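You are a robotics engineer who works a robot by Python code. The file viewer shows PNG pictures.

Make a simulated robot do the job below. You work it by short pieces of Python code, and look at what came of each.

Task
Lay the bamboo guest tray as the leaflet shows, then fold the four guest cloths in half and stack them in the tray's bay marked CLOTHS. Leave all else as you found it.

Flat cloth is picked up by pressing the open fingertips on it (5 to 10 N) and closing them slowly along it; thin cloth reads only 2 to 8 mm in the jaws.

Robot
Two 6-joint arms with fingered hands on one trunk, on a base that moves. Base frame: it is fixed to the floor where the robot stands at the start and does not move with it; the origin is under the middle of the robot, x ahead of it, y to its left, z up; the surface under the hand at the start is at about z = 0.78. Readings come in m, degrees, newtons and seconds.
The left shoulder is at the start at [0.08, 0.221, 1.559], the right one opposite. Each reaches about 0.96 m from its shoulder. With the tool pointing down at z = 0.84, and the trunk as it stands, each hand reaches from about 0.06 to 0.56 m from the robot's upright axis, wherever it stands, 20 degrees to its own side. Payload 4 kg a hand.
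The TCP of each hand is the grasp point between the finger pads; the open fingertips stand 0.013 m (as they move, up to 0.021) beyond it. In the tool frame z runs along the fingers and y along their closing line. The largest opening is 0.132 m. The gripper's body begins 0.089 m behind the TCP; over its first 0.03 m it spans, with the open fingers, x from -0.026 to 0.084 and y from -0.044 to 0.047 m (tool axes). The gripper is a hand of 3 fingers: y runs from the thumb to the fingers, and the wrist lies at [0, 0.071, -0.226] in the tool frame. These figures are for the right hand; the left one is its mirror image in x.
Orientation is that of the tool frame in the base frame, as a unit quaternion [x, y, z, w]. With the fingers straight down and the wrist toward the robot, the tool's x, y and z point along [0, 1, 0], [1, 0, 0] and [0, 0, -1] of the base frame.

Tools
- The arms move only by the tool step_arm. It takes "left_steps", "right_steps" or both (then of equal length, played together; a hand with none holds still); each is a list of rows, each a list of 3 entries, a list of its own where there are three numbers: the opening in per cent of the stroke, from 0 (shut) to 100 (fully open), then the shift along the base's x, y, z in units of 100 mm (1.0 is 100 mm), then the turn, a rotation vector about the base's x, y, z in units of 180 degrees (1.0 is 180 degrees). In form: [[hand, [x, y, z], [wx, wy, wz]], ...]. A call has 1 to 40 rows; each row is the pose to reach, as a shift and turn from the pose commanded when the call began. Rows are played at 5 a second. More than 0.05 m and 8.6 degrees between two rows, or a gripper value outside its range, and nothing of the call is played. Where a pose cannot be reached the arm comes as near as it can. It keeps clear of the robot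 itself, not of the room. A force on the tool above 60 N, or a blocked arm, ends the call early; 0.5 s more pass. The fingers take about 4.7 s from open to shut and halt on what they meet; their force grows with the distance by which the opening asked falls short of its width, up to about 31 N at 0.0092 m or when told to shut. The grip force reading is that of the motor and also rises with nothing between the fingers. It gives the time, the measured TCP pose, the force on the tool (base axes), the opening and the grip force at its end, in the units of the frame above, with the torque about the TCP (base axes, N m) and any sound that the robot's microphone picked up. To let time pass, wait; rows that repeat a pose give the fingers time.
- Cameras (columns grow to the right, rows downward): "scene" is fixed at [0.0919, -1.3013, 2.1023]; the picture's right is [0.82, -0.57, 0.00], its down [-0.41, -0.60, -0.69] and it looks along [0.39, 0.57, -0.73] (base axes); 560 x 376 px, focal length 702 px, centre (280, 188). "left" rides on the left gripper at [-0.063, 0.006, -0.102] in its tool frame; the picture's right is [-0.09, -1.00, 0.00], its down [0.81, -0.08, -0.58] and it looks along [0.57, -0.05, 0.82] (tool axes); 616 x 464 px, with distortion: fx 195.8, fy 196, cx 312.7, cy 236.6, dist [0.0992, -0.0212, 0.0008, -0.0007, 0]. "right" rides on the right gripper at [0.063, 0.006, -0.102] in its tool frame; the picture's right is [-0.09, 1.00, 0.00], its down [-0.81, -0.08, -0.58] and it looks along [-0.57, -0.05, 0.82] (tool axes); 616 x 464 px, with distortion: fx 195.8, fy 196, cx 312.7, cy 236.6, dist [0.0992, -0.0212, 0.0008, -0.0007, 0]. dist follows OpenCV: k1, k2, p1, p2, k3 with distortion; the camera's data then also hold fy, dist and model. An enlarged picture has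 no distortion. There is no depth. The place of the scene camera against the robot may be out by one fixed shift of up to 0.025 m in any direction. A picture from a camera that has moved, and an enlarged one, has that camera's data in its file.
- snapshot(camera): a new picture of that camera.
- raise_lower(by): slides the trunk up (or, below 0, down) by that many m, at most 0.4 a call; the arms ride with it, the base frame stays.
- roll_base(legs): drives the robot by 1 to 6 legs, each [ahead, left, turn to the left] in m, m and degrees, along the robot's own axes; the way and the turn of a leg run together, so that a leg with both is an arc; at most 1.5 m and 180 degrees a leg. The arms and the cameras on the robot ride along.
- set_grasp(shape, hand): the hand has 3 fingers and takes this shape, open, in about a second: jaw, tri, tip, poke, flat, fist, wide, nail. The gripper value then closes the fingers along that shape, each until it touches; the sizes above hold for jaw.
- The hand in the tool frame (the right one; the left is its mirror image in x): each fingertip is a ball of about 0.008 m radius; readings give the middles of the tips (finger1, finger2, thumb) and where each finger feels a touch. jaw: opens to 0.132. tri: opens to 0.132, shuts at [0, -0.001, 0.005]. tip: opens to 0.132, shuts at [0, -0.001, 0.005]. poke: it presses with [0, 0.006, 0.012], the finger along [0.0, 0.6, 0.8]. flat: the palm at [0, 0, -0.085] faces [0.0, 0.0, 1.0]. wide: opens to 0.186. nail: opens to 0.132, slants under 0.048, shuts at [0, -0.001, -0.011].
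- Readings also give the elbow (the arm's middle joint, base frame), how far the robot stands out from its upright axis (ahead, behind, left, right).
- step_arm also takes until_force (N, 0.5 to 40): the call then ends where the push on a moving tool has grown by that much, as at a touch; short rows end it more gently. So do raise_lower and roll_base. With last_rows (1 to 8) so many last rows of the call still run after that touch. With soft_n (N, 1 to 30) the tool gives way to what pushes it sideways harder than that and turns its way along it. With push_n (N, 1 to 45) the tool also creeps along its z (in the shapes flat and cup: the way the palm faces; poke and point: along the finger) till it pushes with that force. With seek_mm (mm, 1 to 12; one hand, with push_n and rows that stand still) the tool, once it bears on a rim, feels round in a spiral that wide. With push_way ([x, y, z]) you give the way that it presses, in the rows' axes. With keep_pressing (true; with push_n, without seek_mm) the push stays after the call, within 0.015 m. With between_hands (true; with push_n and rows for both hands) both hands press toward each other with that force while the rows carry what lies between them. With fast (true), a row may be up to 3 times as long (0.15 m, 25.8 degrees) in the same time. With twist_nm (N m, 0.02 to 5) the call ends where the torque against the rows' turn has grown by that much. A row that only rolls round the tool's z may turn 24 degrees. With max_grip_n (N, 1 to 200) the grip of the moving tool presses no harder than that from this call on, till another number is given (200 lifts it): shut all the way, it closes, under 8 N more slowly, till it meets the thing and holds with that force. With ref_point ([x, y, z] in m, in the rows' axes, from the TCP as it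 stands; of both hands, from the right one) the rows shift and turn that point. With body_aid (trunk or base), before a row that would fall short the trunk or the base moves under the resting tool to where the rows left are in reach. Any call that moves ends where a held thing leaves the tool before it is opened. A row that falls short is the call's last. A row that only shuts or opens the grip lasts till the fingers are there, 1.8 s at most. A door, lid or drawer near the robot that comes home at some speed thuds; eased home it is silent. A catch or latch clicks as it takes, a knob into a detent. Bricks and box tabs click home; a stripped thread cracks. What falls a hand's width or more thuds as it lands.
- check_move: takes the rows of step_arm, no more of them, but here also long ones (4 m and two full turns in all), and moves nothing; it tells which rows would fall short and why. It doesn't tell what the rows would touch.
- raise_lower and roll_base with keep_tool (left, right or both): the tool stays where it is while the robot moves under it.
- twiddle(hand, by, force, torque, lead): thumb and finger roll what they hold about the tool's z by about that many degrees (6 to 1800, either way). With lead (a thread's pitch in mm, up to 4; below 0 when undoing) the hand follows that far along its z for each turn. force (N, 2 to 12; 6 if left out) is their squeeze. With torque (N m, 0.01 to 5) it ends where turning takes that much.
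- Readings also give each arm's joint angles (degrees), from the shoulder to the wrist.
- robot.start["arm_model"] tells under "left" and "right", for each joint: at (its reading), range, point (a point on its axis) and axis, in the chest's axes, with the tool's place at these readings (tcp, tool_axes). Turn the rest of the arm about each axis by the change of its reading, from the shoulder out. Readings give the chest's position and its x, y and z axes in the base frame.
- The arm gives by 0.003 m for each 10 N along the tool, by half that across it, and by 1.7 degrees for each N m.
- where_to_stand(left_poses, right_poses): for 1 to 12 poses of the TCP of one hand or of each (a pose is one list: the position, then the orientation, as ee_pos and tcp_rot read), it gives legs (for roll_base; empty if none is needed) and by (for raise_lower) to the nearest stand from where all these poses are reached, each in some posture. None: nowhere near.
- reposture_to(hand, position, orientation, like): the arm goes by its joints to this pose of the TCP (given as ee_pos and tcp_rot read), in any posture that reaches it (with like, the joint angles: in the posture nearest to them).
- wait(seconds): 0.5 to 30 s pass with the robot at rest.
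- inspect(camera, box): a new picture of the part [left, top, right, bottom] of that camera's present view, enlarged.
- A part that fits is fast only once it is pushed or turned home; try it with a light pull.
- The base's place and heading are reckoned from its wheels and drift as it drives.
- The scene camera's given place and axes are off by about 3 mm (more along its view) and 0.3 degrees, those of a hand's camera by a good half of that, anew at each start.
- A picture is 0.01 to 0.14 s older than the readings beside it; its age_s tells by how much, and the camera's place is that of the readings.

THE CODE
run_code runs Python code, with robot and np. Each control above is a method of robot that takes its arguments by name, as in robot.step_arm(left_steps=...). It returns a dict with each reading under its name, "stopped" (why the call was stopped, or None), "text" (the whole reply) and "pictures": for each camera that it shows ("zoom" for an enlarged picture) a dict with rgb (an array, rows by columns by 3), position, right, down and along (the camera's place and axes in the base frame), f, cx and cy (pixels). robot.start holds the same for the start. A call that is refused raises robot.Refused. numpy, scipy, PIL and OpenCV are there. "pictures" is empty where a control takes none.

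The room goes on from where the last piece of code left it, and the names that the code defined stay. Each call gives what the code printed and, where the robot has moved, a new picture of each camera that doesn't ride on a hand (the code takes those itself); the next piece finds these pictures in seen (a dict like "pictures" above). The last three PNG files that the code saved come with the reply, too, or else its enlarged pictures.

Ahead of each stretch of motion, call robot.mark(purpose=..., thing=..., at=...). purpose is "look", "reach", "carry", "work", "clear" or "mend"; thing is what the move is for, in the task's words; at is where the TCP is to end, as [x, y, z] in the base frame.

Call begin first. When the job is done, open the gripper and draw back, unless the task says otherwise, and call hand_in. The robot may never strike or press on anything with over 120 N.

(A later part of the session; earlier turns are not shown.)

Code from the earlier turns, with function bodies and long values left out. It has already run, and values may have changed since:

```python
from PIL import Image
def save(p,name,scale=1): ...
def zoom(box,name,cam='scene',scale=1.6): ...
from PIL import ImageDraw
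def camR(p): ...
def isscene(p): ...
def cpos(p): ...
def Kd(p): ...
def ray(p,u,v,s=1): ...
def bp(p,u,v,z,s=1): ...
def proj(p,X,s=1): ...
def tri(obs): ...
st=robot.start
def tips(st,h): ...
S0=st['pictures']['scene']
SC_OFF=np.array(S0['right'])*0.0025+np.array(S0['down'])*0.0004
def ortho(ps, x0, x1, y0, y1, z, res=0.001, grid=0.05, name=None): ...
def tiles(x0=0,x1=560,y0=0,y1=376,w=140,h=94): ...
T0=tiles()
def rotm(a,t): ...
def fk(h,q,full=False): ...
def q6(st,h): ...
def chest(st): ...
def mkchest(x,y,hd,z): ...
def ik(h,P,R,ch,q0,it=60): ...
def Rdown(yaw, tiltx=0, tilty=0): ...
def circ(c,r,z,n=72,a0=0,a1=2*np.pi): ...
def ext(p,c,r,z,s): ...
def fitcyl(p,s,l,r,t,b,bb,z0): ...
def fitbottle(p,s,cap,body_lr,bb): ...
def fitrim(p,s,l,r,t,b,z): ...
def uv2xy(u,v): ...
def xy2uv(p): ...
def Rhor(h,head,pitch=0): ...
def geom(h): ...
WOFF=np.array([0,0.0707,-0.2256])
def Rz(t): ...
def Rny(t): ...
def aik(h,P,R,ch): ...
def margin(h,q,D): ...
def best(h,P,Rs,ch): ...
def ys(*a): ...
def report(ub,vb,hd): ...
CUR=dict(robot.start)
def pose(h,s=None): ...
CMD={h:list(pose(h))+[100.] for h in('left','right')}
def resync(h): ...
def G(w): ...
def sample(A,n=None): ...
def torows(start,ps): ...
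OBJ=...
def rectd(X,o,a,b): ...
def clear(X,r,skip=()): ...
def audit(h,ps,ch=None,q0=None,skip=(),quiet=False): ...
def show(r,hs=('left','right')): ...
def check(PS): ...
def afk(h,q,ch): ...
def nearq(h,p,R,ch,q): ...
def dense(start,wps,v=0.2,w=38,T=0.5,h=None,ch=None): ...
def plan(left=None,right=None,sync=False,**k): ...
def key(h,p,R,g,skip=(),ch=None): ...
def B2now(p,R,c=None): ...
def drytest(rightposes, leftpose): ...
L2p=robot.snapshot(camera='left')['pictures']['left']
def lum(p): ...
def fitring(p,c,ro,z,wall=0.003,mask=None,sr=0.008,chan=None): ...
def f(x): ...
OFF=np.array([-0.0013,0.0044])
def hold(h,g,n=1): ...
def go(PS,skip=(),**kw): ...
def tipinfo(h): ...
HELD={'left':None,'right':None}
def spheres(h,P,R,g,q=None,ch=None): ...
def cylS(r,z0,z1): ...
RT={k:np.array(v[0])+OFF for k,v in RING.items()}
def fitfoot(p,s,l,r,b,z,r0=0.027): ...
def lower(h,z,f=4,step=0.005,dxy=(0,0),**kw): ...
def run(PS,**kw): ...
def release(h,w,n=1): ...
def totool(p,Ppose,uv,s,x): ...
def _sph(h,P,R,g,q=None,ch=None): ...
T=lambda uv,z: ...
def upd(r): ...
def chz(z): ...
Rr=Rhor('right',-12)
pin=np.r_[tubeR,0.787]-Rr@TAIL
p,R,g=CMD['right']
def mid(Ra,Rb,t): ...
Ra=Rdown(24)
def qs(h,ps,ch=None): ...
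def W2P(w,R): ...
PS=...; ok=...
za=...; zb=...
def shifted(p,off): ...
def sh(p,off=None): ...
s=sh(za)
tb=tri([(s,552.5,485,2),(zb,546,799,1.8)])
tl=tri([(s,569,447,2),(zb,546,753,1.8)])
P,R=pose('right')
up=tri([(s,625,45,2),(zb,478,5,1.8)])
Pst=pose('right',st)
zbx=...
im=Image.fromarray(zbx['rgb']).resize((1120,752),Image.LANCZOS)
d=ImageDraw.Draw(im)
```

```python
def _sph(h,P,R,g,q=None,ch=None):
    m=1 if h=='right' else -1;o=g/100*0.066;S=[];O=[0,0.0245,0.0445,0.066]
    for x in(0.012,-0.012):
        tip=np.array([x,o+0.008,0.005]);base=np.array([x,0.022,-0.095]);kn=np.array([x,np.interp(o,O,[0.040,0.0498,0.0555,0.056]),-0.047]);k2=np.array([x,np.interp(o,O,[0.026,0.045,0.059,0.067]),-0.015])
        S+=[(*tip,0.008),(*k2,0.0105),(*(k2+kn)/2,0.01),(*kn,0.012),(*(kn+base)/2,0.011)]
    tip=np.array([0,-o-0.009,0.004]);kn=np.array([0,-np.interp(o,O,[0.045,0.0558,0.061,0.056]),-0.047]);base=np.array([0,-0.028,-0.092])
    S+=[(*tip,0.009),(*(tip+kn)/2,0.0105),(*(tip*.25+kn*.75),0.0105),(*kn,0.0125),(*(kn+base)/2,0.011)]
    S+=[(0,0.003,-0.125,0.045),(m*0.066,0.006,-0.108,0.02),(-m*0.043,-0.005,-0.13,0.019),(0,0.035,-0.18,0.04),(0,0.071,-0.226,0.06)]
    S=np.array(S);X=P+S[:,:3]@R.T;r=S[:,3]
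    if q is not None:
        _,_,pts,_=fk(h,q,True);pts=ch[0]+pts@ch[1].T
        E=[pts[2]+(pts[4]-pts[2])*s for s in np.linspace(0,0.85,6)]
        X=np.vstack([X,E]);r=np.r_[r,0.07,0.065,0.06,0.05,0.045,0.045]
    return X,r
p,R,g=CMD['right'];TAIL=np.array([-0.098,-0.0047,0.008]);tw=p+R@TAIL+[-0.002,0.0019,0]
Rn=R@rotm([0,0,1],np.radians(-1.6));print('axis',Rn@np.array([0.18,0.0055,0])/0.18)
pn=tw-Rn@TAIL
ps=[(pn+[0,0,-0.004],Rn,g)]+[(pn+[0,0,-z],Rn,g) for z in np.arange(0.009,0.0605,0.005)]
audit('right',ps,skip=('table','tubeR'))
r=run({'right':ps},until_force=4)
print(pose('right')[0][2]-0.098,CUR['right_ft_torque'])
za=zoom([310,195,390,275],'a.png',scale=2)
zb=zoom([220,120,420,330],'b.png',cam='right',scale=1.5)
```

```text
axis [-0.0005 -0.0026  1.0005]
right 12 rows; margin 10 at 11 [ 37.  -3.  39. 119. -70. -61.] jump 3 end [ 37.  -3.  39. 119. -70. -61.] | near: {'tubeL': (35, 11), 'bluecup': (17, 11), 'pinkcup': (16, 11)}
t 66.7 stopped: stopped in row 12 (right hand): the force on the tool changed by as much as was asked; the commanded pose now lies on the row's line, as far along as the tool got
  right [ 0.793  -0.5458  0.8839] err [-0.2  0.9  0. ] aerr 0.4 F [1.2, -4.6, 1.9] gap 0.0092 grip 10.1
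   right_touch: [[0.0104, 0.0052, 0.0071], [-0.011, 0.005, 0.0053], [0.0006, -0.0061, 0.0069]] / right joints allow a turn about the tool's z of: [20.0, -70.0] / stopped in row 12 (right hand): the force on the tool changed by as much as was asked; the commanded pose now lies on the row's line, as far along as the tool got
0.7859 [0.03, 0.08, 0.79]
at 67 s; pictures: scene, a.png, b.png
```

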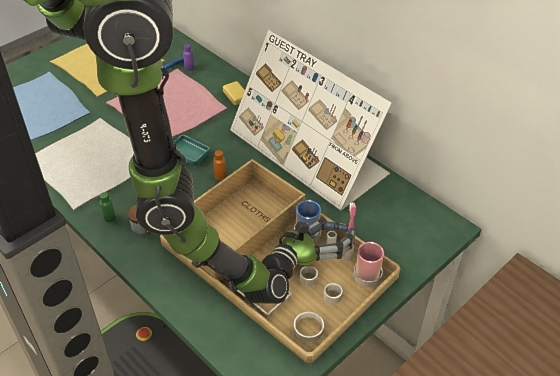

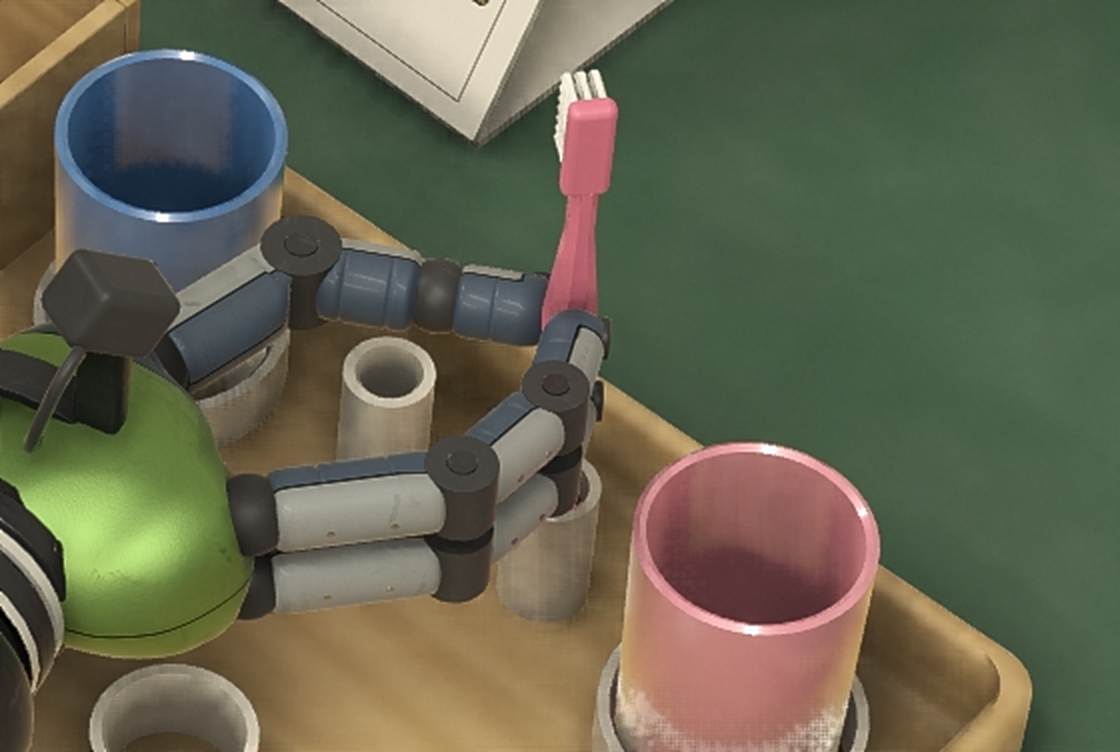

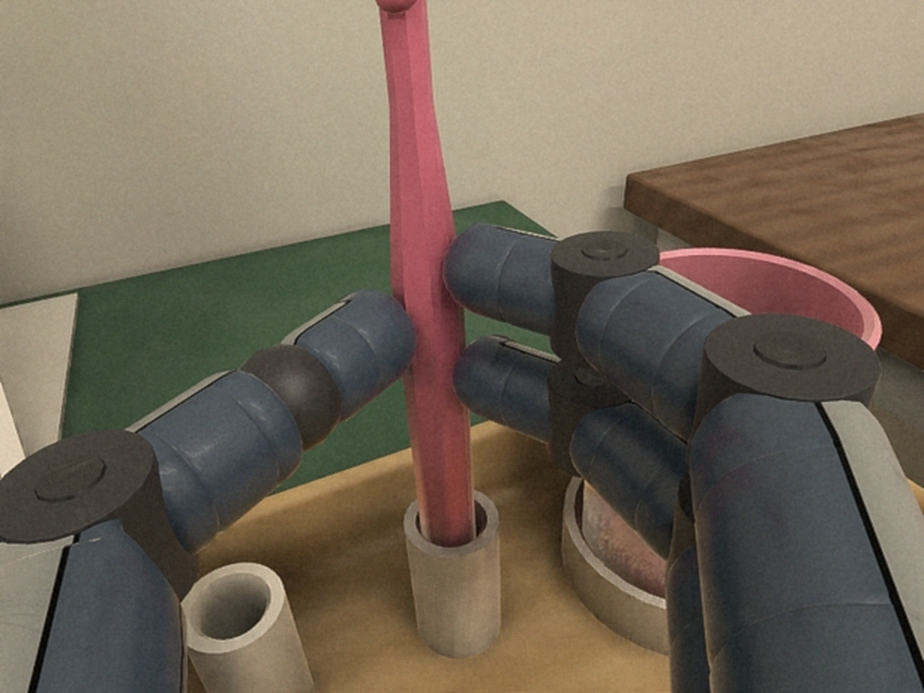

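```python
print('wood corner',tri([(sh(S0),520,254,1),(zb,627,175,1.5)]))
p,R,g=CMD['right']
OBJ['pbrush']=(RT['tubeR'],0.008,0.97);HELD['right']=None
park=np.array([0.57,-0.83,0.96]);Rpark=Rdown(-195)
old=CMD['right'][2];CMD['right'][2]=G(0.028)
PS=plan(right=[dict(p=p-R[:,2]*0.035+[0,0,0.012],v=0.1),dict(p=p-R[:,2]*0.045+[0,-0.04,0.06],R=rotm([0,0,1],np.radians(-12))@R),dict(p=park,R=Rpark,j=1,g=G(0.055))],w=42)
q,m,C=audit('right',PS['right']);print(np.c_[qs('right',PS['right']),[a[0] for a in PS['right']]][::3]);r=check(PS)
CMD['right'][2]=old
key('right',park,Rpark,G(0.055),ch=chz(1.35))
```

```text
wood corner (array([ 1.1618, -0.7665,  0.7727]), [0.0032261935940762283, 0.0032261935940761577])
right 22 rows; margin 12 at 0 [ 37.  -5.  42. 119. -69. -59.] jump 15 end [ 81.  -6. 102.  34. -75. 121.] | near: {'bluecup': (14, 0), 'pinkcup': (13, 0), 'pbrush': (7, 0)}
[[ 37.      -5.      42.     119.     -69.     -59.       0.082   -0.223   -0.376    0.7894  -0.5459   0.8852]
 [ 39.     -16.      62.     119.     -63.     -52.       0.023   -0.175   -0.37     0.7556  -0.5585   0.9192]
 [ 46.     -18.      77.     106.     -59.     -19.       0.02    -0.16    -0.368    0.7783  -0.6077   0.9425]
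 [ 56.     -15.      84.      86.     -64.      21.       0.044   -0.171   -0.372    0.7763  -0.6635   0.9295]
 [ 64.     -12.      90.      68.     -67.      54.       0.06    -0.184   -0.374    0.7331  -0.7236   0.921 ]
 [ 71.      -9.      96.      54.     -70.      83.       0.07    -0.198   -0.376    0.6711  -0.775    0.9267]
 [ 78.      -7.     100.      41.     -73.     108.       0.075   -0.211   -0.376    0.6061  -0.8131   0.9452]
 [ 81.      -6.     102.      34.     -75.     121.       0.077   -0.22    -0.376    0.57    -0.8299   0.96  ]]
check: every row is in reach
right fingertips at the last pose, as now bent (base frame): [[0.555, -0.838, 0.956], [0.562, -0.815, 0.955], [0.581, -0.832, 0.957]]
right 1 rows; margin 10 at 0 [  81.    5.  128.   34. -105.  141.] jump 0 end [  81.    5.  128.   34. -105.  141.] | near: {}
at 67 s; pictures: scene
```

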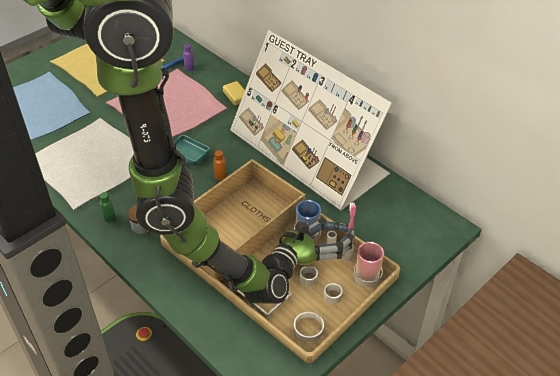

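```python
CMD['right'][2]=G(0.028)
PS=plan(right=[dict(p=p-R[:,2]*0.035+[0,0,0.012],v=0.1),dict(p=p-R[:,2]*0.045+[-0.012,-0.075,0.06],R=rotm([0,0,1],np.radians(-20))@R),dict(p=park,R=Rpark,j=1,g=G(0.055))],w=42)
q,m,C=audit('right',PS['right'][3:]);r=check(PS)
assert 'every row' in r['text'] and min(v[0] for v in C.values())>0.012
robot.mark(purpose='clear',thing='pink toothbrush',at=[float(x) for x in park])
run({'right':hold('right',G(0.028),1)})
run(PS)
for zc in(1.35,1.33):
  for hdg in(15,20,25):
    Rr=Rhor('left',hdg);pp=np.r_[RT['tubeL'],0.787]-Rr@np.array([0.098,0,0.008]);print(zc,hdg,end=' ');key('left',pp,Rr,G(0.022),ch=chz(zc),skip=('table','tubeL','tubeR'))
za=zoom([300,185,400,290],'a.png',scale=1.6)
```

```text
right 19 rows; margin 26 at 18 [ 81.  -6. 102.  34. -75. 121.] jump 18 end [ 81.  -6. 102.  34. -75. 121.] | near: {'pinkcup': (39, 0), 'pbrush': (24, 0)}
check: every row is in reach
right fingertips at the last pose, as now bent (base frame): [[0.555, -0.838, 0.956], [0.562, -0.815, 0.955], [0.581, -0.832, 0.957]]
t 67.9 stopped: None
  right [ 0.7927 -0.5458  0.8838] err [-0.5  0.9 -0.1] aerr 0.4 F [1.3, -4.4, 0.7] gap 0.0278 grip 0.1
   left_mean force: [-0.09, -0.78, 0.37] / right_mean force: [1.24, -4.62, 0.95] / right joints allow a turn about the tool's z of: [20.0, -70.0]
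t 73.1 stopped: None
  right [ 0.5696 -0.8301  0.9597] err [-0.4 -0.2 -0.3] aerr 0.3 F [0.3, 0.4, -0.3] gap 0.0542 grip 0.1
   right joints allow a turn about the tool's z of: [40.0, -60.0]
1.35 15 left 1 rows; margin 18 at 0 [ -72.   23.   51. -111.  -40. -154.] jump 0 end [ -72.   23.   51. -111.  -40. -154.] | near: {'bay': (5, 0), 'bluecup': (-3, 0), 'pinkcup': (40, 0), 'pbrush': (14, 0)}
1.35 20 left 1 rows; margin 13 at 0 [ -73.   27.   43. -110.  -47. -153.] jump 0 end [ -73.   27.   43. -110.  -47. -153.] | near: {'bay': (17, 0), 'bluecup': (0, 0), 'pinkcup': (34, 0), 'pbrush': (10, 0)}
1.35 25 left 1 rows; margin 6 at 0 [ -74.   33.   33. -110.  -53. -149.] jump 0 end [ -74.   33.   33. -110.  -53. -149.] | near: {'bay': (34, 0), 'bluecup': (3, 0), 'pinkcup': (28, 0), 'pbrush': (6, 0)}
1.33 15 left 1 rows; margin 12 at 0 [ -72.   21.   57. -106.  -39. -160.] jump 0 end [ -72.   21.   57. -106.  -39. -160.] | near: {'bay': (2, 0), 'bluecup': (-3, 0), 'pinkcup': (40, 0), 'pbrush': (14, 0)}
1.33 20 left 1 rows; margin 13 at 0 [ -73.   25.   50. -105.  -45. -159.] jump 0 end [ -73.   25.   50. -105.  -45. -159.] | near: {'bay': (13, 0), 'bluecup': (0, 0), 'pinkcup': (34, 0), 'pbrush': (10, 0)}
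1.33 25 left 1 rows; margin 12 at 0 [ -74.   30.   42. -105.  -51. -157.] jump 0 end [ -74.   30.   42. -105.  -51. -157.] | near: {'bay': (29, 0), 'bluecup': (3, 0), 'pinkcup': (28, 0), 'pbrush': (6, 0)}
at 73 s; pictures: scene, a.png
```

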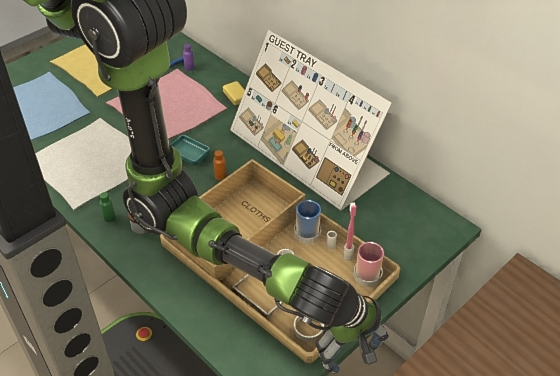

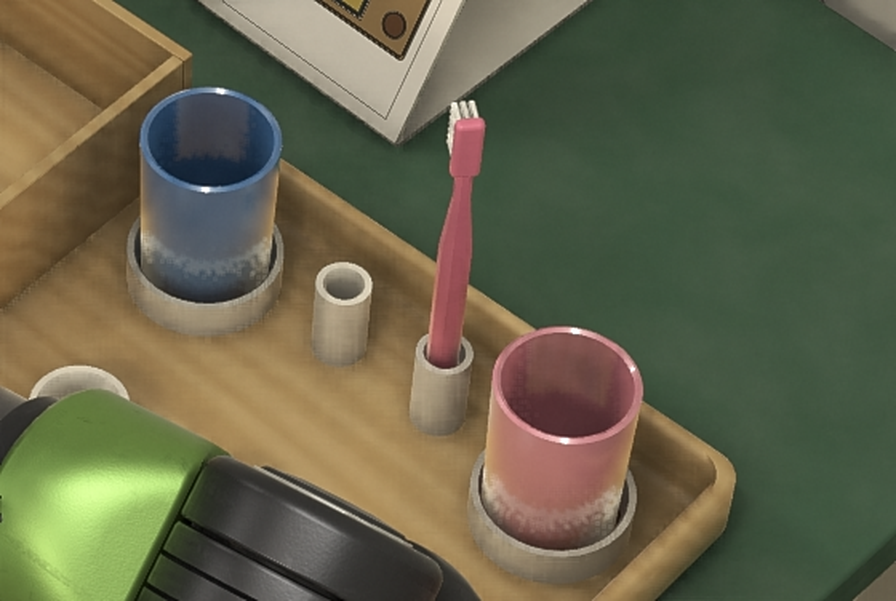

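```python
robot.mark(purpose='reach',thing='blue toothbrush',at=[0.78,0.352,0.796])
r=upd(robot.raise_lower(by=-0.205,keep_tool='right'));
for h in CMD: resync(h)
show(r);print(CUR['chest position'],CUR['right_joint angles'])
zb=zoom([220,20,420,300],'b.png',cam='left',scale=1.8)
save(robot.snapshot(camera='left')['pictures']['left'],'l.png',1.5)
```

```text
t 76.6 stopped: None
  left [0.7496 0.3314 0.8567] err [0. 0. 0.] aerr 0.0 F [0.0, -0.7, 0.3] gap 0.0396 grip 0.1
  right [ 0.5691 -0.83    0.9606] err [0. 0. 0.] aerr 0.0 F [0.2, 0.0, -0.1] gap 0.0542 grip 0.1
[0.2791, -0.2824, 1.3546] [81.9, 3.9, 0.0, 128.7, 34.0, -104.7, 140.1]
at 77 s; pictures: scene, b.png, l.png
```

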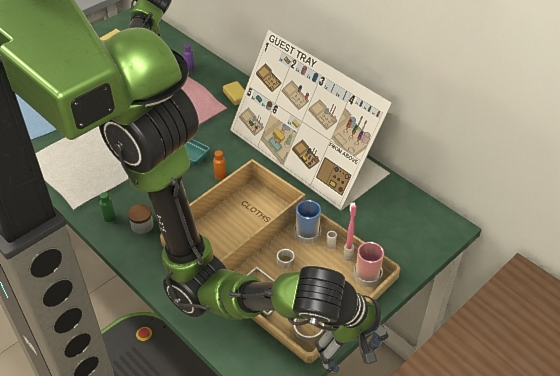

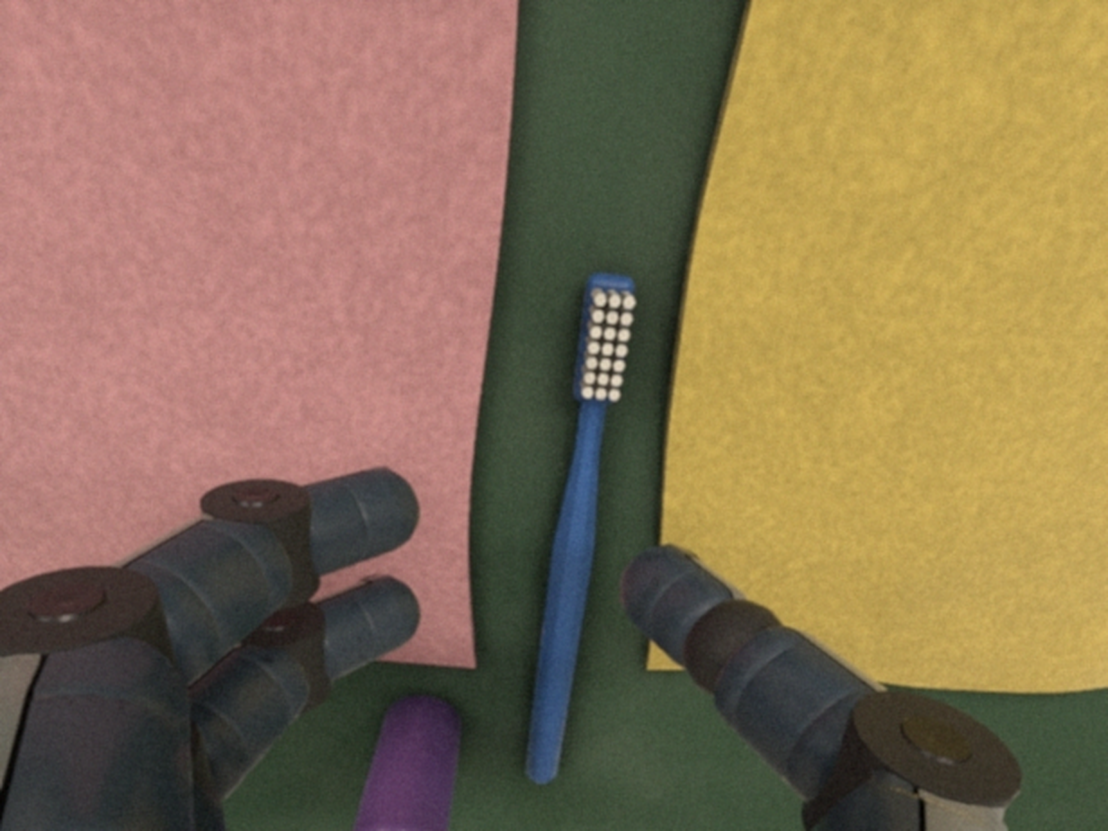

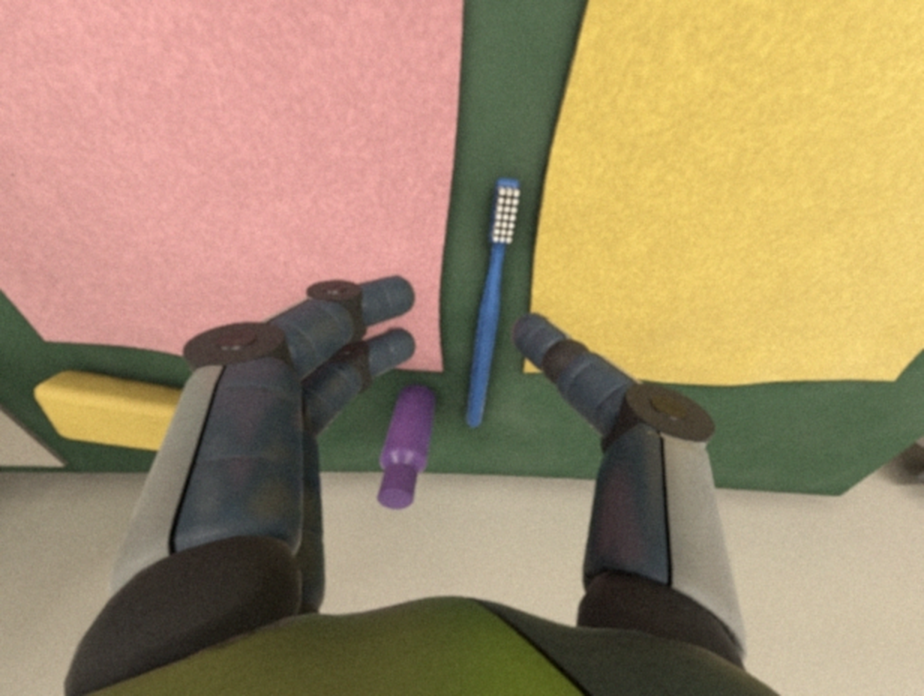

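```python
P,R=pose('left')
def tipcal(h,p,s,pts):
    P,R=pose(h);tp=np.array(CUR[h+'_fingertips'])
    for i,uv,rad in pts:
        w=R.T@ray(p,*uv,s);c=R.T@(cpos(p)-P);X=c+w*((tp[i]-c)@w);print(i,X,'offset from centre',(X-tp[i])*1000,'dist',np.linalg.norm(X-tp[i])*1000)
tipcal('left',zb,1.8,[(0,(418,508),0.008),(0,(380,467),0.008),(1,(419,610),0.008),(1,(385,577),0.008),(2,(621,592),0.009),(2,(665,546),0.009)])
for nm,uv,z in[('tail',(542,778),0.786),('wide',(573,545),0.786),('neck',(592,402),0.786),('head',(612,275),0.786),('ycorner',(646,670),0.784),('pcorner',(476,668),0.784)]:
    X=bp(zb,*uv,z,1.8);print(nm,X,R.T@(X-P))
print(tri([(zb,646,670,1.8),(L2p,502,274,1.5)]),tri([(zb,476,668,1.8),(L2p,454,274,1.5)]))
L3=robot.snapshot(camera='left')['pictures']['left'];print('purple',tri([(L3,396,494,1.5),(L2p,432,322,1.5)]),bp(L3,396,494,0.864,1.5))
```

```text
0 [-0.0131  0.022   0.0059] offset from centre [-1.0816 -5.5632  1.36  ] dist 5.828219842722436
0 [-0.0199  0.029   0.0072] offset from centre [-7.8568  1.4394  2.7135] dist 8.43585130663457
1 [0.0111 0.0224 0.0078] offset from centre [-1.1483 -6.671   1.8107] dist 7.007103485422543
1 [0.005  0.0298 0.0101] offset from centre [-7.194   0.673   4.1407] dist 8.327801376782588
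2 [ 0.0014 -0.019   0.0056] offset from centre [ 1.6861 10.9116  1.4384] dist 11.134437336502055
2 [-0.0081 -0.0266  0.0089] offset from centre [-7.8177  3.288   4.7253] dist 9.708501828111295
tail [0.8774 0.3636 0.786 ] [ 0.1306 -0.0168  0.0709]
wide [0.7719 0.3497 0.786 ] [ 0.0242 -0.0156  0.0707]
neck [0.7291 0.344  0.786 ] [-0.019  -0.0151  0.0706]
head [0.6992 0.3408 0.786 ] [-0.049  -0.0155  0.0706]
ycorner [0.8158 0.3883 0.784 ] [ 0.0724 -0.0487  0.0727]
pcorner [0.828  0.3281 0.784 ] [0.0773 0.0125 0.0729]
(array([0.8135, 0.3879, 0.7867]), [0.0007952586943198131, 0.0007952586943198277]) (array([0.8266, 0.3278, 0.7858]), [0.00026721611040985766, 0.00026721611040979223])
purple (array([0.8594, 0.3119, 0.8629]), [0.0008207324113430489, 0.0008207324113430801]) [0.8575 0.3128 0.864 ]
at 77 s; pictures: none, as the robot has not moved
```

```python
CB={'left':np.array([0,-0.0018,0]),'right':np.array([-0.0009,0.0014,0])}
def cam(h):
    p=dict(robot.snapshot(camera=h)['pictures'][h]);p['position']=np.array(p['position'])+pose(h)[1]@CB[h];return p
def hz(h,box,name,scale=1.8):
    p=dict(zoom(box,name,cam=h,scale=scale));p['position']=np.array(p['position'])+pose(h)[1]@CB[h];return p
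OBJ['purple']=(np.array([0.859,0.314]),0.015,0.864)
gp=P+R@np.array([0.0306,-0.0165,0]);print(gp)
Rb=Rdown(-82.8)
go(plan(left=[dict(p=[gp[0],gp[1],0.825],R=Rb,g=G(0.021),t=0.8),dict(p=[gp[0],gp[1],0.806],v=0.08)],T=0.4))
zb=hz('left',[220,100,420,300],'b.png')
P,R=pose('left');print(CUR['left_fingertips'])
```

```text
[0.778  0.3514 0.8567]
left 8 rows; margin 30 at 7 [  25.   32.   60.  -36.  -74. -113.] jump 3 end [  25.   32.   60.  -36.  -74. -113.] | near: {'table': (13, 7), 'purple': (37, 6)}
t 78.8 stopped: None
  left [0.7776 0.3513 0.8045] err [-0.4 -0.1 -1.5] aerr 0.3 F [-0.4, -0.6, 0.1] gap 0.0218 grip 0.0
   left joints allow a turn about the tool's z of: [50.0, -60.0]
[[-0.0117, 0.0188, 0.0053], [0.0119, 0.0192, 0.0052], [0.0001, -0.0198, 0.0043]]
at 79 s; pictures: scene, b.png
```

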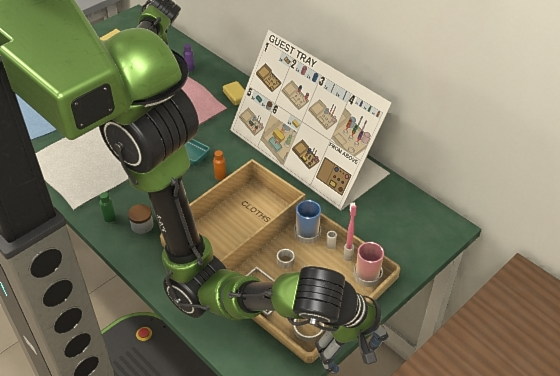

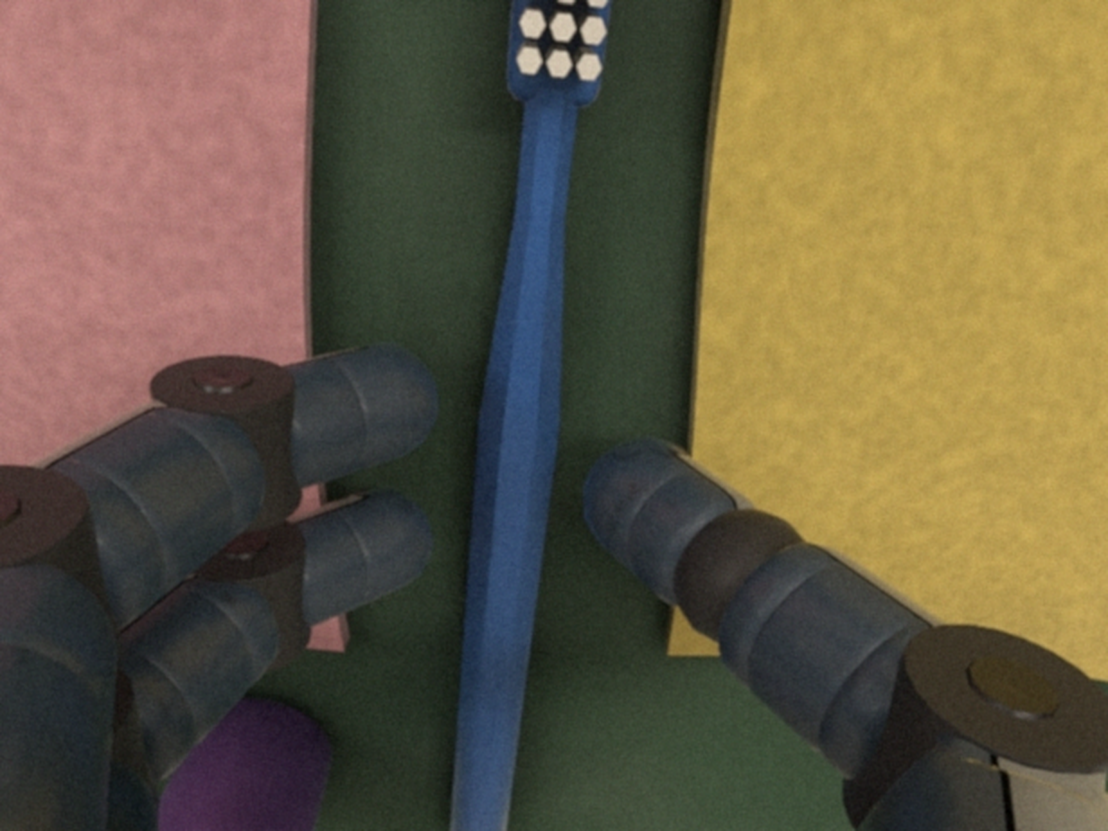

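```python
print(R.T@(bp(zb,519,415,0.786,1.8)-P),R.T@(bp(zb,483,825,0.786,1.8)-P),R.T@(bp(zb,692,440,0.785,1.8)-P))
r=lower('left',0.791,f=3,step=0.003)
print(CUR.get('left_touch'))
zt=pose('left')[0][2]
p,R,g=CMD['left'];p=p+[0,0,0.0013]
r=run({'left':[(p,R,g),(p,R,0),(p,R,0)]},max_grip_n=10)
print(CUR['left_fingertips'],CUR.get('left_touch'))
zb=hz('left',[200,20,420,330],'b.png')
```

```text
[-0.0056 -0.0011  0.0185] [ 0.0953 -0.0018  0.0183] [-0.0034 -0.0292  0.0194]
t 80.6 stopped: stopped in row 6 (left hand): the force on the tool changed by as much as was asked; the commanded pose now lies on the row's line, as far along as the tool got
  left [0.7776 0.3514 0.7952] err [-0.4 -0.   0. ] aerr 0.3 F [0.4, -0.7, 1.0] gap 0.022 grip 0.0
   left_touch: [-, -, [0.0, -0.0221, 0.0153]] / left joints allow a turn about the tool's z of: [50.0, -50.0] / stopped in row 6 (left hand): the force on the tool changed by as much as was asked; the commanded pose now lies on the row's line, as far along as the tool got
[None, None, [0.0, -0.0221, 0.0153]]
t 82.2 stopped: None
  left [0.7781 0.3513 0.797 ] err [ 0.1 -0.1  0.5] aerr 0.4 F [0.5, -1.2, 1.8] gap 0.0072 grip 4.3
   left_mean force: [0.38, -0.97, 1.23] / left_touch: [[-0.0114, 0.0061, 0.0081], [0.0116, 0.0063, 0.0088], [-0.0002, -0.0048, 0.0058]] / right_mean force: [0.14, 0.08, -0.39] / left joints allow a turn about the tool's z of: [50.0, -50.0]
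[[-0.0124, 0.0103, 0.0055], [0.0126, 0.0119, 0.0048], [-0.0004, -0.0117, 0.0046]] [[-0.0114, 0.0061, 0.0081], [0.0116, 0.0063, 0.0088], [-0.0002, -0.0048, 0.0058]]
at 82 s; pictures: scene, b.png
```

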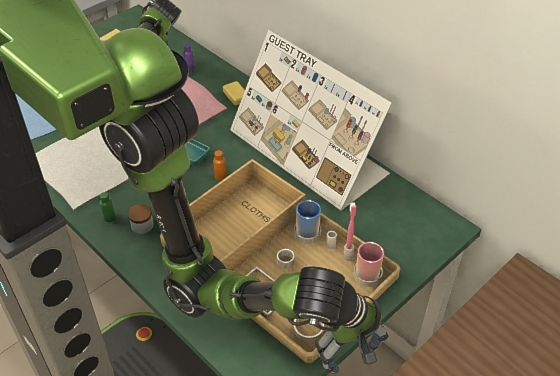

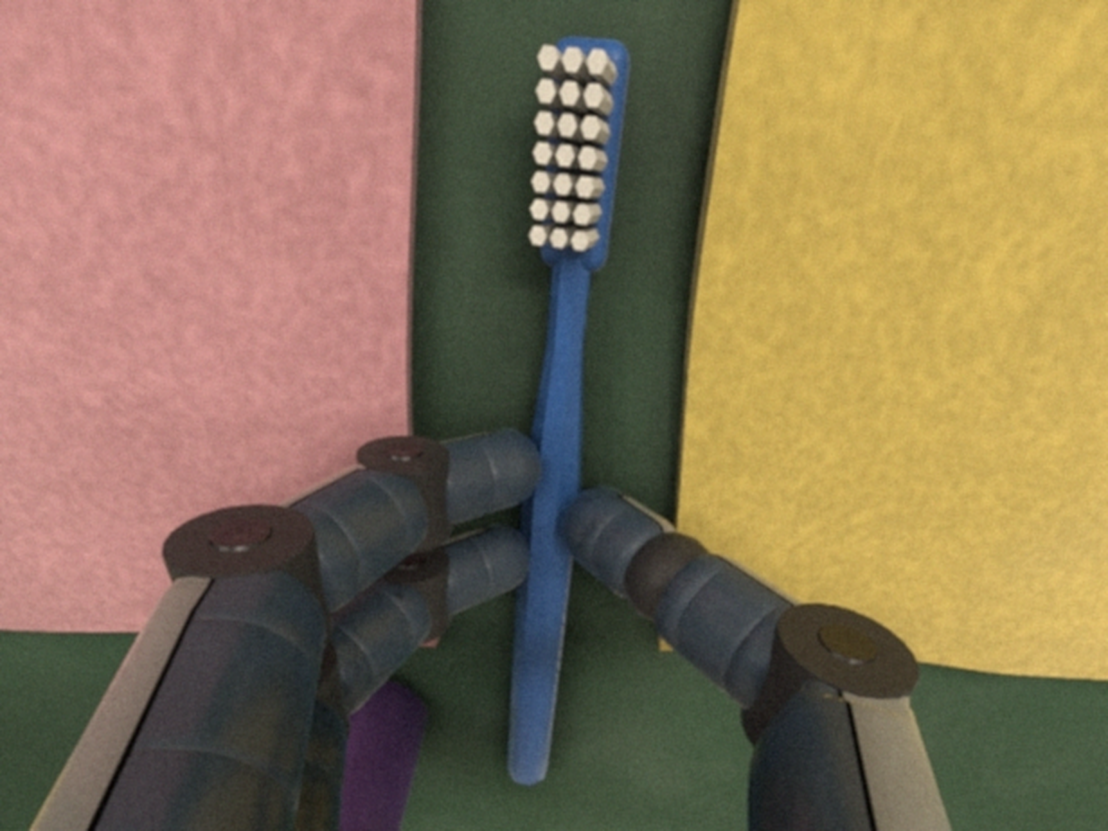

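```python
robot.mark(purpose='carry',thing='blue toothbrush',at=[0.785,-0.50,0.895])
p,R,g=CMD['left']
r=run({'left':[(p+[0,0,z],R,0) for z in(0.003,0.008,0.016,0.024,0.03)]})
print(CUR['left_fingertips'],CUR.get('left_touch'))
zb=hz('left',[200,20,420,330],'b.png')
```

```text
t 84.4 stopped: None
  left [0.7784 0.3522 0.8263] err [ 0.4  0.8 -0.2] aerr 0.4 F [0.0, -0.9, 0.2] gap 0.0066 grip 4.9
   left_touch: [[-0.0106, 0.0055, 0.0079], [0.0114, 0.0051, 0.0081], [0.0001, -0.005, 0.0072]] / left joints allow a turn about the tool's z of: [50.0, -70.0]
[[-0.0116, 0.0103, 0.0046], [0.0122, 0.0112, 0.0053], [-0.0004, -0.0117, 0.0046]] [[-0.0106, 0.0055, 0.0079], [0.0114, 0.0051, 0.0081], [0.0001, -0.005, 0.0072]]
at 84 s; pictures: scene, b.png
```

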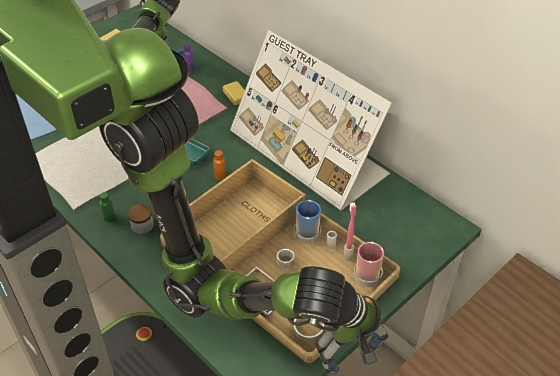

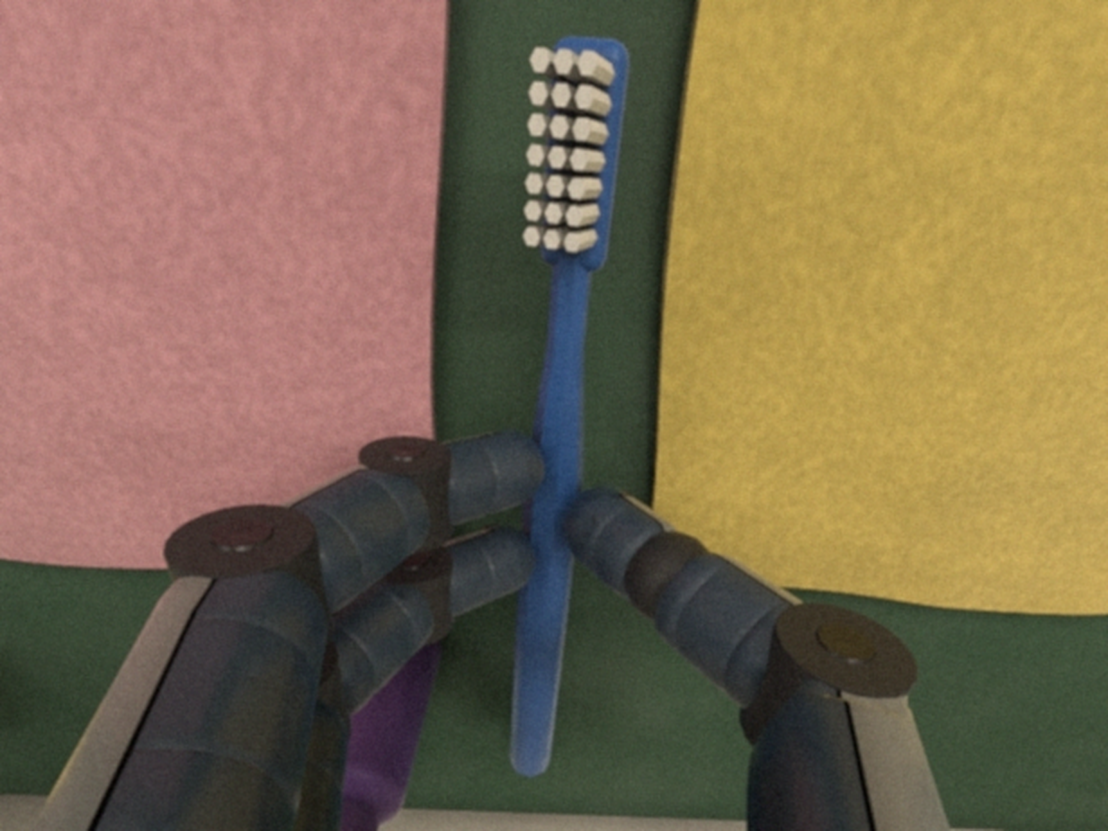

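```python
r=upd(robot.wait(seconds=1.5));show(r,['left'])
print(CUR['left_fingertips'],CUR.get('left_touch'))
zb=hz('left',[200,20,420,330],'b.png')
```

```text
t 85.9 stopped: None
  left [0.7784 0.3522 0.8263] err [ 0.4  0.8 -0.2] aerr 0.4 F [0.0, -0.7, 0.1] gap 0.0066 grip 5.2
   left_mean force: [0.16, -0.93, 0.14] / left_touch: [[-0.01, 0.0051, 0.0084], [0.0105, 0.0046, 0.0085], [0.0002, -0.0048, 0.0064]] / right_mean force: [0.13, 0.05, -0.35]
[[-0.0116, 0.0103, 0.0046], [0.0122, 0.0112, 0.0053], [-0.0004, -0.0117, 0.0046]] [[-0.01, 0.0051, 0.0084], [0.0105, 0.0046, 0.0085], [0.0002, -0.0048, 0.0064]]
at 86 s; pictures: scene, b.png
```

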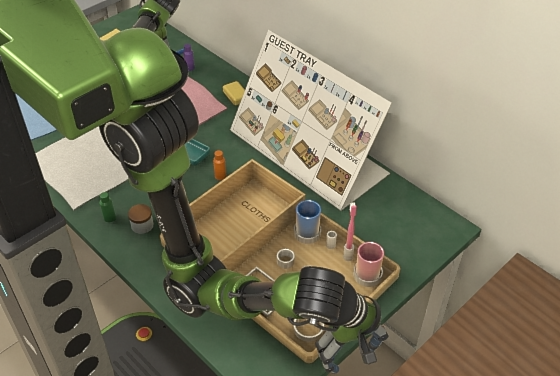

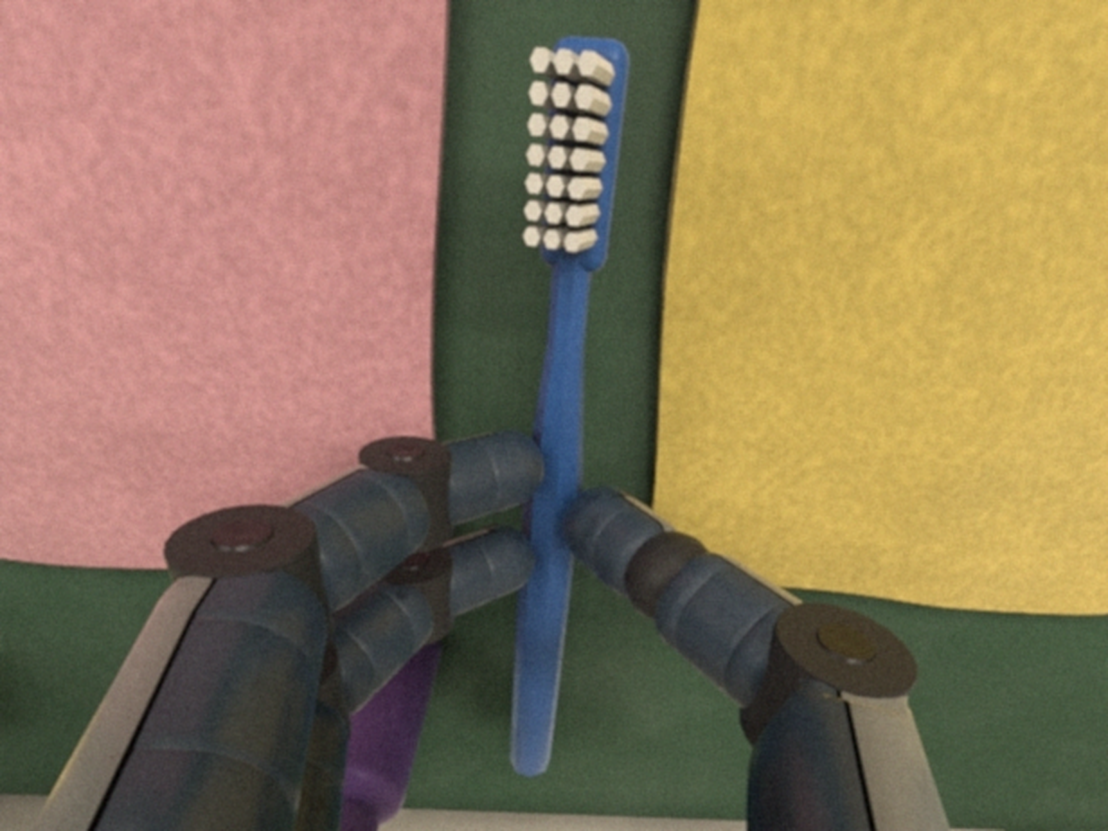

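```python
P,R=pose('left')
tl=R.T@(bp(zb,531,771,P[2]-0.0125,1.8)-P);hd=R.T@(bp(zb,594,40,P[2]-0.0095,1.8)-P);print(tl,hd)
HELD['left']=dict(w=0.008,s=[(x,0,0.011,0.0065) for x in np.linspace(-0.072,0.095,14)])
Rl=Rhor('left',20);TAILL=np.array([0.101,tl[1],0.0125]);pinL=np.r_[RT['tubeL'],0.787]-Rl@TAILL;print(pinL)
p,R,g=CMD['left']
PS=plan(left=[dict(p=p+[-0.005,0,0.075],v=0.12),dict(p=pinL+[-0.035,-0.008,0.115],R=Rl,j='rot'),dict(p=pinL+[0,0,0.085],v=0.12),dict(p=pinL+[0,0,0.053],v=0.08)],T=0.7,w=32)
q,m,C=audit('left',PS['left'],skip=('table',));print(np.c_[qs('left',PS['left']),[a[0] for a in PS['left']]][::3])
if len(PS['left'])<=40: r=check(PS)
```

```text
[ 0.1005 -0.0016  0.0123] [-0.0795  0.      0.0097]
[ 0.7794 -0.5     0.888 ]
left 51 rows; margin -5 at 45 [-76.  20.  71. -89. -46. 177.] jump 178 end [-73.  23.  60.  82.  44.  11.] | near: {'bay': (16, 28), 'orange': (16, 22), 'purple': (25, 3), 'green': (40, 29), 'tubeL': (14, 50), 'bluecup': (27, 42), 'pbrush': (18, 48)}
[[  25.       32.       64.      -36.      -77.     -116.        0.286     0.321    -0.297     0.7778    0.3514    0.8302]
 [  25.       32.       73.      -35.      -84.     -120.        0.283     0.32     -0.299     0.7745    0.349     0.8781]
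 [  22.       22.       92.      -36.      -89.     -111.        0.241     0.288    -0.332     0.7713    0.3007    0.9075]
 [  14.        9.      108.      -39.      -88.      -90.        0.169     0.246    -0.364     0.7689    0.229     0.916 ]
 [   5.       -3.      118.      -44.      -84.      -65.        0.095     0.224    -0.376     0.7666    0.1589    0.9242]
 [  -7.      -12.      122.      -50.      -79.      -36.        0.034     0.228    -0.375     0.7643    0.0904    0.9323]
 [ -21.      -17.      120.      -57.      -77.       -5.        0.006     0.249    -0.37      0.7621    0.0234    0.9402]
 [ -34.      -18.      114.      -63.      -77.       24.        0.013     0.266    -0.369     0.7599   -0.0421    0.948 ]
 [ -45.      -15.      107.      -68.      -77.       50.        0.037     0.263    -0.373     0.7578   -0.1061    0.9555]
 [ -54.       -9.       99.      -73.      -76.       73.        0.063     0.241    -0.376     0.7557   -0.1688    0.9629]
 [ -61.       -3.       92.      -77.      -73.       94.        0.085     0.208    -0.376     0.7537   -0.2303    0.9702]
 [ -66.        3.       85.      -80.      -70.      113.        0.1       0.17     -0.372     0.7517   -0.2907    0.9773]
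 [ -70.        9.       80.      -83.      -65.      131.        0.109     0.134    -0.365     0.7497   -0.3501    0.9844]
 [ -74.       14.       77.      -85.      -60.      148.        0.112     0.102    -0.355     0.7477   -0.4086    0.9913]
 [ -76.       17.       75.      -86.      -53.      163.        0.112     0.078    -0.346     0.7458   -0.4663    0.9981]
 [ -76.       20.       71.      -89.      -46.      177.        0.118     0.062    -0.338     0.7601   -0.502     0.9887]
 [ -73.       22.       62.       84.       44.        8.        0.127     0.053    -0.332     0.7794   -0.5       0.9501]]
at 86 s; pictures: none, as the robot has not moved
```

```python
for hdg in(14,17,20,23):
    Rl=Rhor('left',hdg);pinL=np.r_[RT['tubeL'],0.787]-Rl@TAILL
    print(hdg,[aik('left',pinL+[0,0,dz],Rl,chest(CUR))[0][0].round()[[2,5]] for dz in(0.01,0.04,0.05,0.07)],end=' ')
    HH=HELD['left'];HELD['left']=None;key('left',pinL+[0,0,0.01],Rl,G(0.02),ch=chest(CUR),skip=('table','tubeL','tubeR'));HELD['left']=HH
Rl=Rhor('left',19);pinL=np.r_[RT['tubeL'],0.787]-Rl@TAILL
def withq7(h,P,R,q7):
    q=aik(h,P,R,chest(CUR))[0][0].copy()
    for i in range(6):
        q[5]=q7;_,R=afk(h,q,chest(CUR));q=aik(h,P,R,chest(CUR))[0][0].copy()
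    return R
Ppre=pinL+[-0.045,0.015,0.095];Rpre=withq7('left',Ppre,Rl,-158);print(Rpre)
PS=plan(left=[dict(p=p+[-0.005,0,0.075],v=0.12),dict(p=Ppre,R=Rpre,j='rot'),dict(p=pinL+[0,0,0.049],R=Rl,v=0.08)],T=0.7,w=32)
q,m,C=audit('left',PS['left'],skip=('table',));print(np.c_[qs('left',PS['left'])[:,:6],[np.r_[a[0],a[0]+a[1]@TAILL] for a in PS['left']]][::2])
if len(PS['left'])<=40: r=check(PS)
```

```text
14 [array([  55., -157.]), array([  63., -167.]), array([  66., -170.]), array([  70., -176.])] left 1 rows; margin 15 at 0 [ -72.   21.   55. -108.  -39. -157.] jump 0 end [ -72.   21.   55. -108.  -39. -157.] | near: {'bay': (8, 0), 'bluecup': (5, 0), 'pbrush': (19, 0)}
17 [array([  52., -157.]), array([  60., -166.]), array([  63., -169.]), array([  67., -175.])] left 1 rows; margin 15 at 0 [ -73.   23.   52. -108.  -42. -157.] jump 0 end [ -73.   23.   52. -108.  -42. -157.] | near: {'bay': (18, 0), 'bluecup': (6, 0), 'pbrush': (18, 0)}
20 [array([  47., -156.]), array([  56., -165.]), array([  59., -168.]), array([  64., -174.])] left 1 rows; margin 16 at 0 [ -73.   26.   47. -107.  -46. -156.] jump 0 end [ -73.   26.   47. -107.  -46. -156.] | near: {'bay': (26, 0), 'bluecup': (8, 0), 'pbrush': (15, 0)}
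23 [array([  42., -155.]), array([  52., -164.]), array([  55., -167.]), array([  60., -172.])] left 1 rows; margin 12 at 0 [ -74.   29.   42. -107.  -50. -155.] jump 0 end [ -74.   29.   42. -107.  -50. -155.] | near: {'bay': (34, 0), 'bluecup': (9, 0), 'pinkcup': (39, 0), 'pbrush': (13, 0)}
[[-0.236  -0.3939  0.8883]
 [-0.6155  0.7679  0.177 ]
 [-0.7519 -0.505  -0.4237]]
left 37 rows; margin 4 at 36 [ -73.   22.   60.  -99.  -43. -168.] jump 6 end [ -73.   22.   60.  -99.  -43. -168.] | near: {'leaflet': (38, 12), 'purple': (16, 4), 'tubeL': (10, 36), 'tubeR': (38, 34), 'bluecup': (25, 24), 'pbrush': (19, 36)}
[[  25.       32.       64.      -36.      -77.     -116.        0.7778    0.3514    0.8301    0.8778    0.3657    0.8176]
 [  25.       32.       69.      -35.      -81.     -119.        0.7759    0.3514    0.8573    0.876     0.3657    0.8448]
 [  24.       30.       78.      -35.      -86.     -124.        0.7728    0.3345    0.8937    0.8733    0.3441    0.8806]
 [  18.       23.       90.      -37.      -87.     -130.        0.7696    0.278     0.9087    0.87      0.2722    0.893 ]
 [   9.       16.      101.      -41.      -87.     -136.        0.7664    0.2074    0.9155    0.8632    0.183     0.8958]
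 [  -1.       10.      109.      -44.      -85.     -140.        0.7631    0.1371    0.9224    0.8529    0.0958    0.8979]
 [ -12.        5.      114.      -48.      -83.     -143.        0.7599    0.0669    0.9292    0.8396    0.0112    0.8993]
 [ -23.        2.      117.      -53.      -82.     -144.        0.7566   -0.003     0.936     0.8241   -0.0703    0.9002]
 [ -35.        0.      117.      -58.      -80.     -146.        0.7534   -0.0729    0.9429    0.807    -0.1484    0.9006]
 [ -46.        0.      116.      -62.      -78.     -148.        0.7502   -0.1428    0.9497    0.7895   -0.223     0.9007]
 [ -55.        2.      113.      -66.      -74.     -150.        0.747    -0.2128    0.9565    0.7722   -0.2941    0.9007]
 [ -63.        4.      108.      -69.      -69.     -152.        0.7437   -0.2827    0.9633    0.7561   -0.3621    0.9007]
 [ -69.        7.      103.      -71.      -63.     -155.        0.7405   -0.3528    0.9701    0.742    -0.4275    0.901 ]
 [ -73.       10.       97.      -74.      -54.     -157.        0.7372   -0.423     0.977     0.7303   -0.4911    0.9016]
 [ -75.       13.       90.      -78.      -47.     -159.        0.7389   -0.4746    0.9779    0.7293   -0.5323    0.8946]
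 [ -75.       15.       82.      -83.      -45.     -163.        0.7498   -0.4899    0.9672    0.7455   -0.5309    0.8742]
 [ -74.       18.       72.      -90.      -44.     -166.        0.7636   -0.4945    0.9531    0.7668   -0.5156    0.8536]
 [ -74.       21.       63.      -96.      -43.     -168.        0.7753   -0.4984    0.9412    0.7852   -0.502     0.84  ]
 [ -73.       22.       60.      -99.      -43.     -168.        0.7794   -0.4997    0.937     0.7917   -0.4972    0.836 ]]
check: every row is in reach
left fingertips at the last pose, as now bent (base frame): [[0.781, -0.488, 0.949], [0.781, -0.487, 0.925], [0.787, -0.509, 0.937]]
at 86 s; pictures: scene
```

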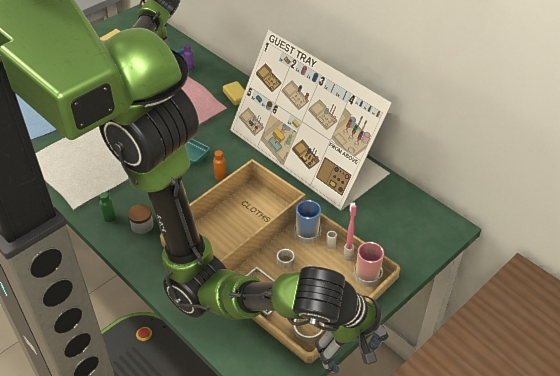

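```python
PS=plan(left=[dict(p=p+[-0.01,0,0.085],v=0.12),dict(p=Ppre,R=Rpre,j='rot'),dict(p=pinL+[0,0,0.050],R=Rl,v=0.08)],T=0.7,w=32)
go(PS,skip=('table',))
print(CUR['left_joint angles'],CUR.get('left_touch'))
za=zoom([295,185,375,265],'a.png',scale=2)
zb=hz('left',[220,120,420,330],'b.png')
```

```text
left 38 rows; margin 3 at 37 [ -73.   22.   60.  -99.  -43. -169.] jump 6 end [ -73.   22.   60.  -99.  -43. -169.] | near: {'purple': (24, 4), 'tubeL': (11, 37), 'tubeR': (39, 35), 'bluecup': (27, 25), 'pbrush': (19, 37)}
t 94.7 stopped: None
  left [ 0.7797 -0.4993  0.9376] err [ 0.3  0.4 -0.4] aerr 0.2 F [3.1, 5.2, 0.2] gap 0.0066 grip 4.9
   left_touch: [[-0.0099, 0.004, 0.0076], [0.0115, 0.0048, 0.0084], [0.0006, -0.005, 0.0073]] / left joints allow a turn about the tool's z of: [0.0, -60.0]
[-73.4, 21.0, 0.0, 62.0, -97.6, -42.9, -169.5] [[-0.0099, 0.004, 0.0076], [0.0115, 0.0048, 0.0084], [0.0006, -0.005, 0.0073]]
at 95 s; pictures: scene, a.png, b.png
```

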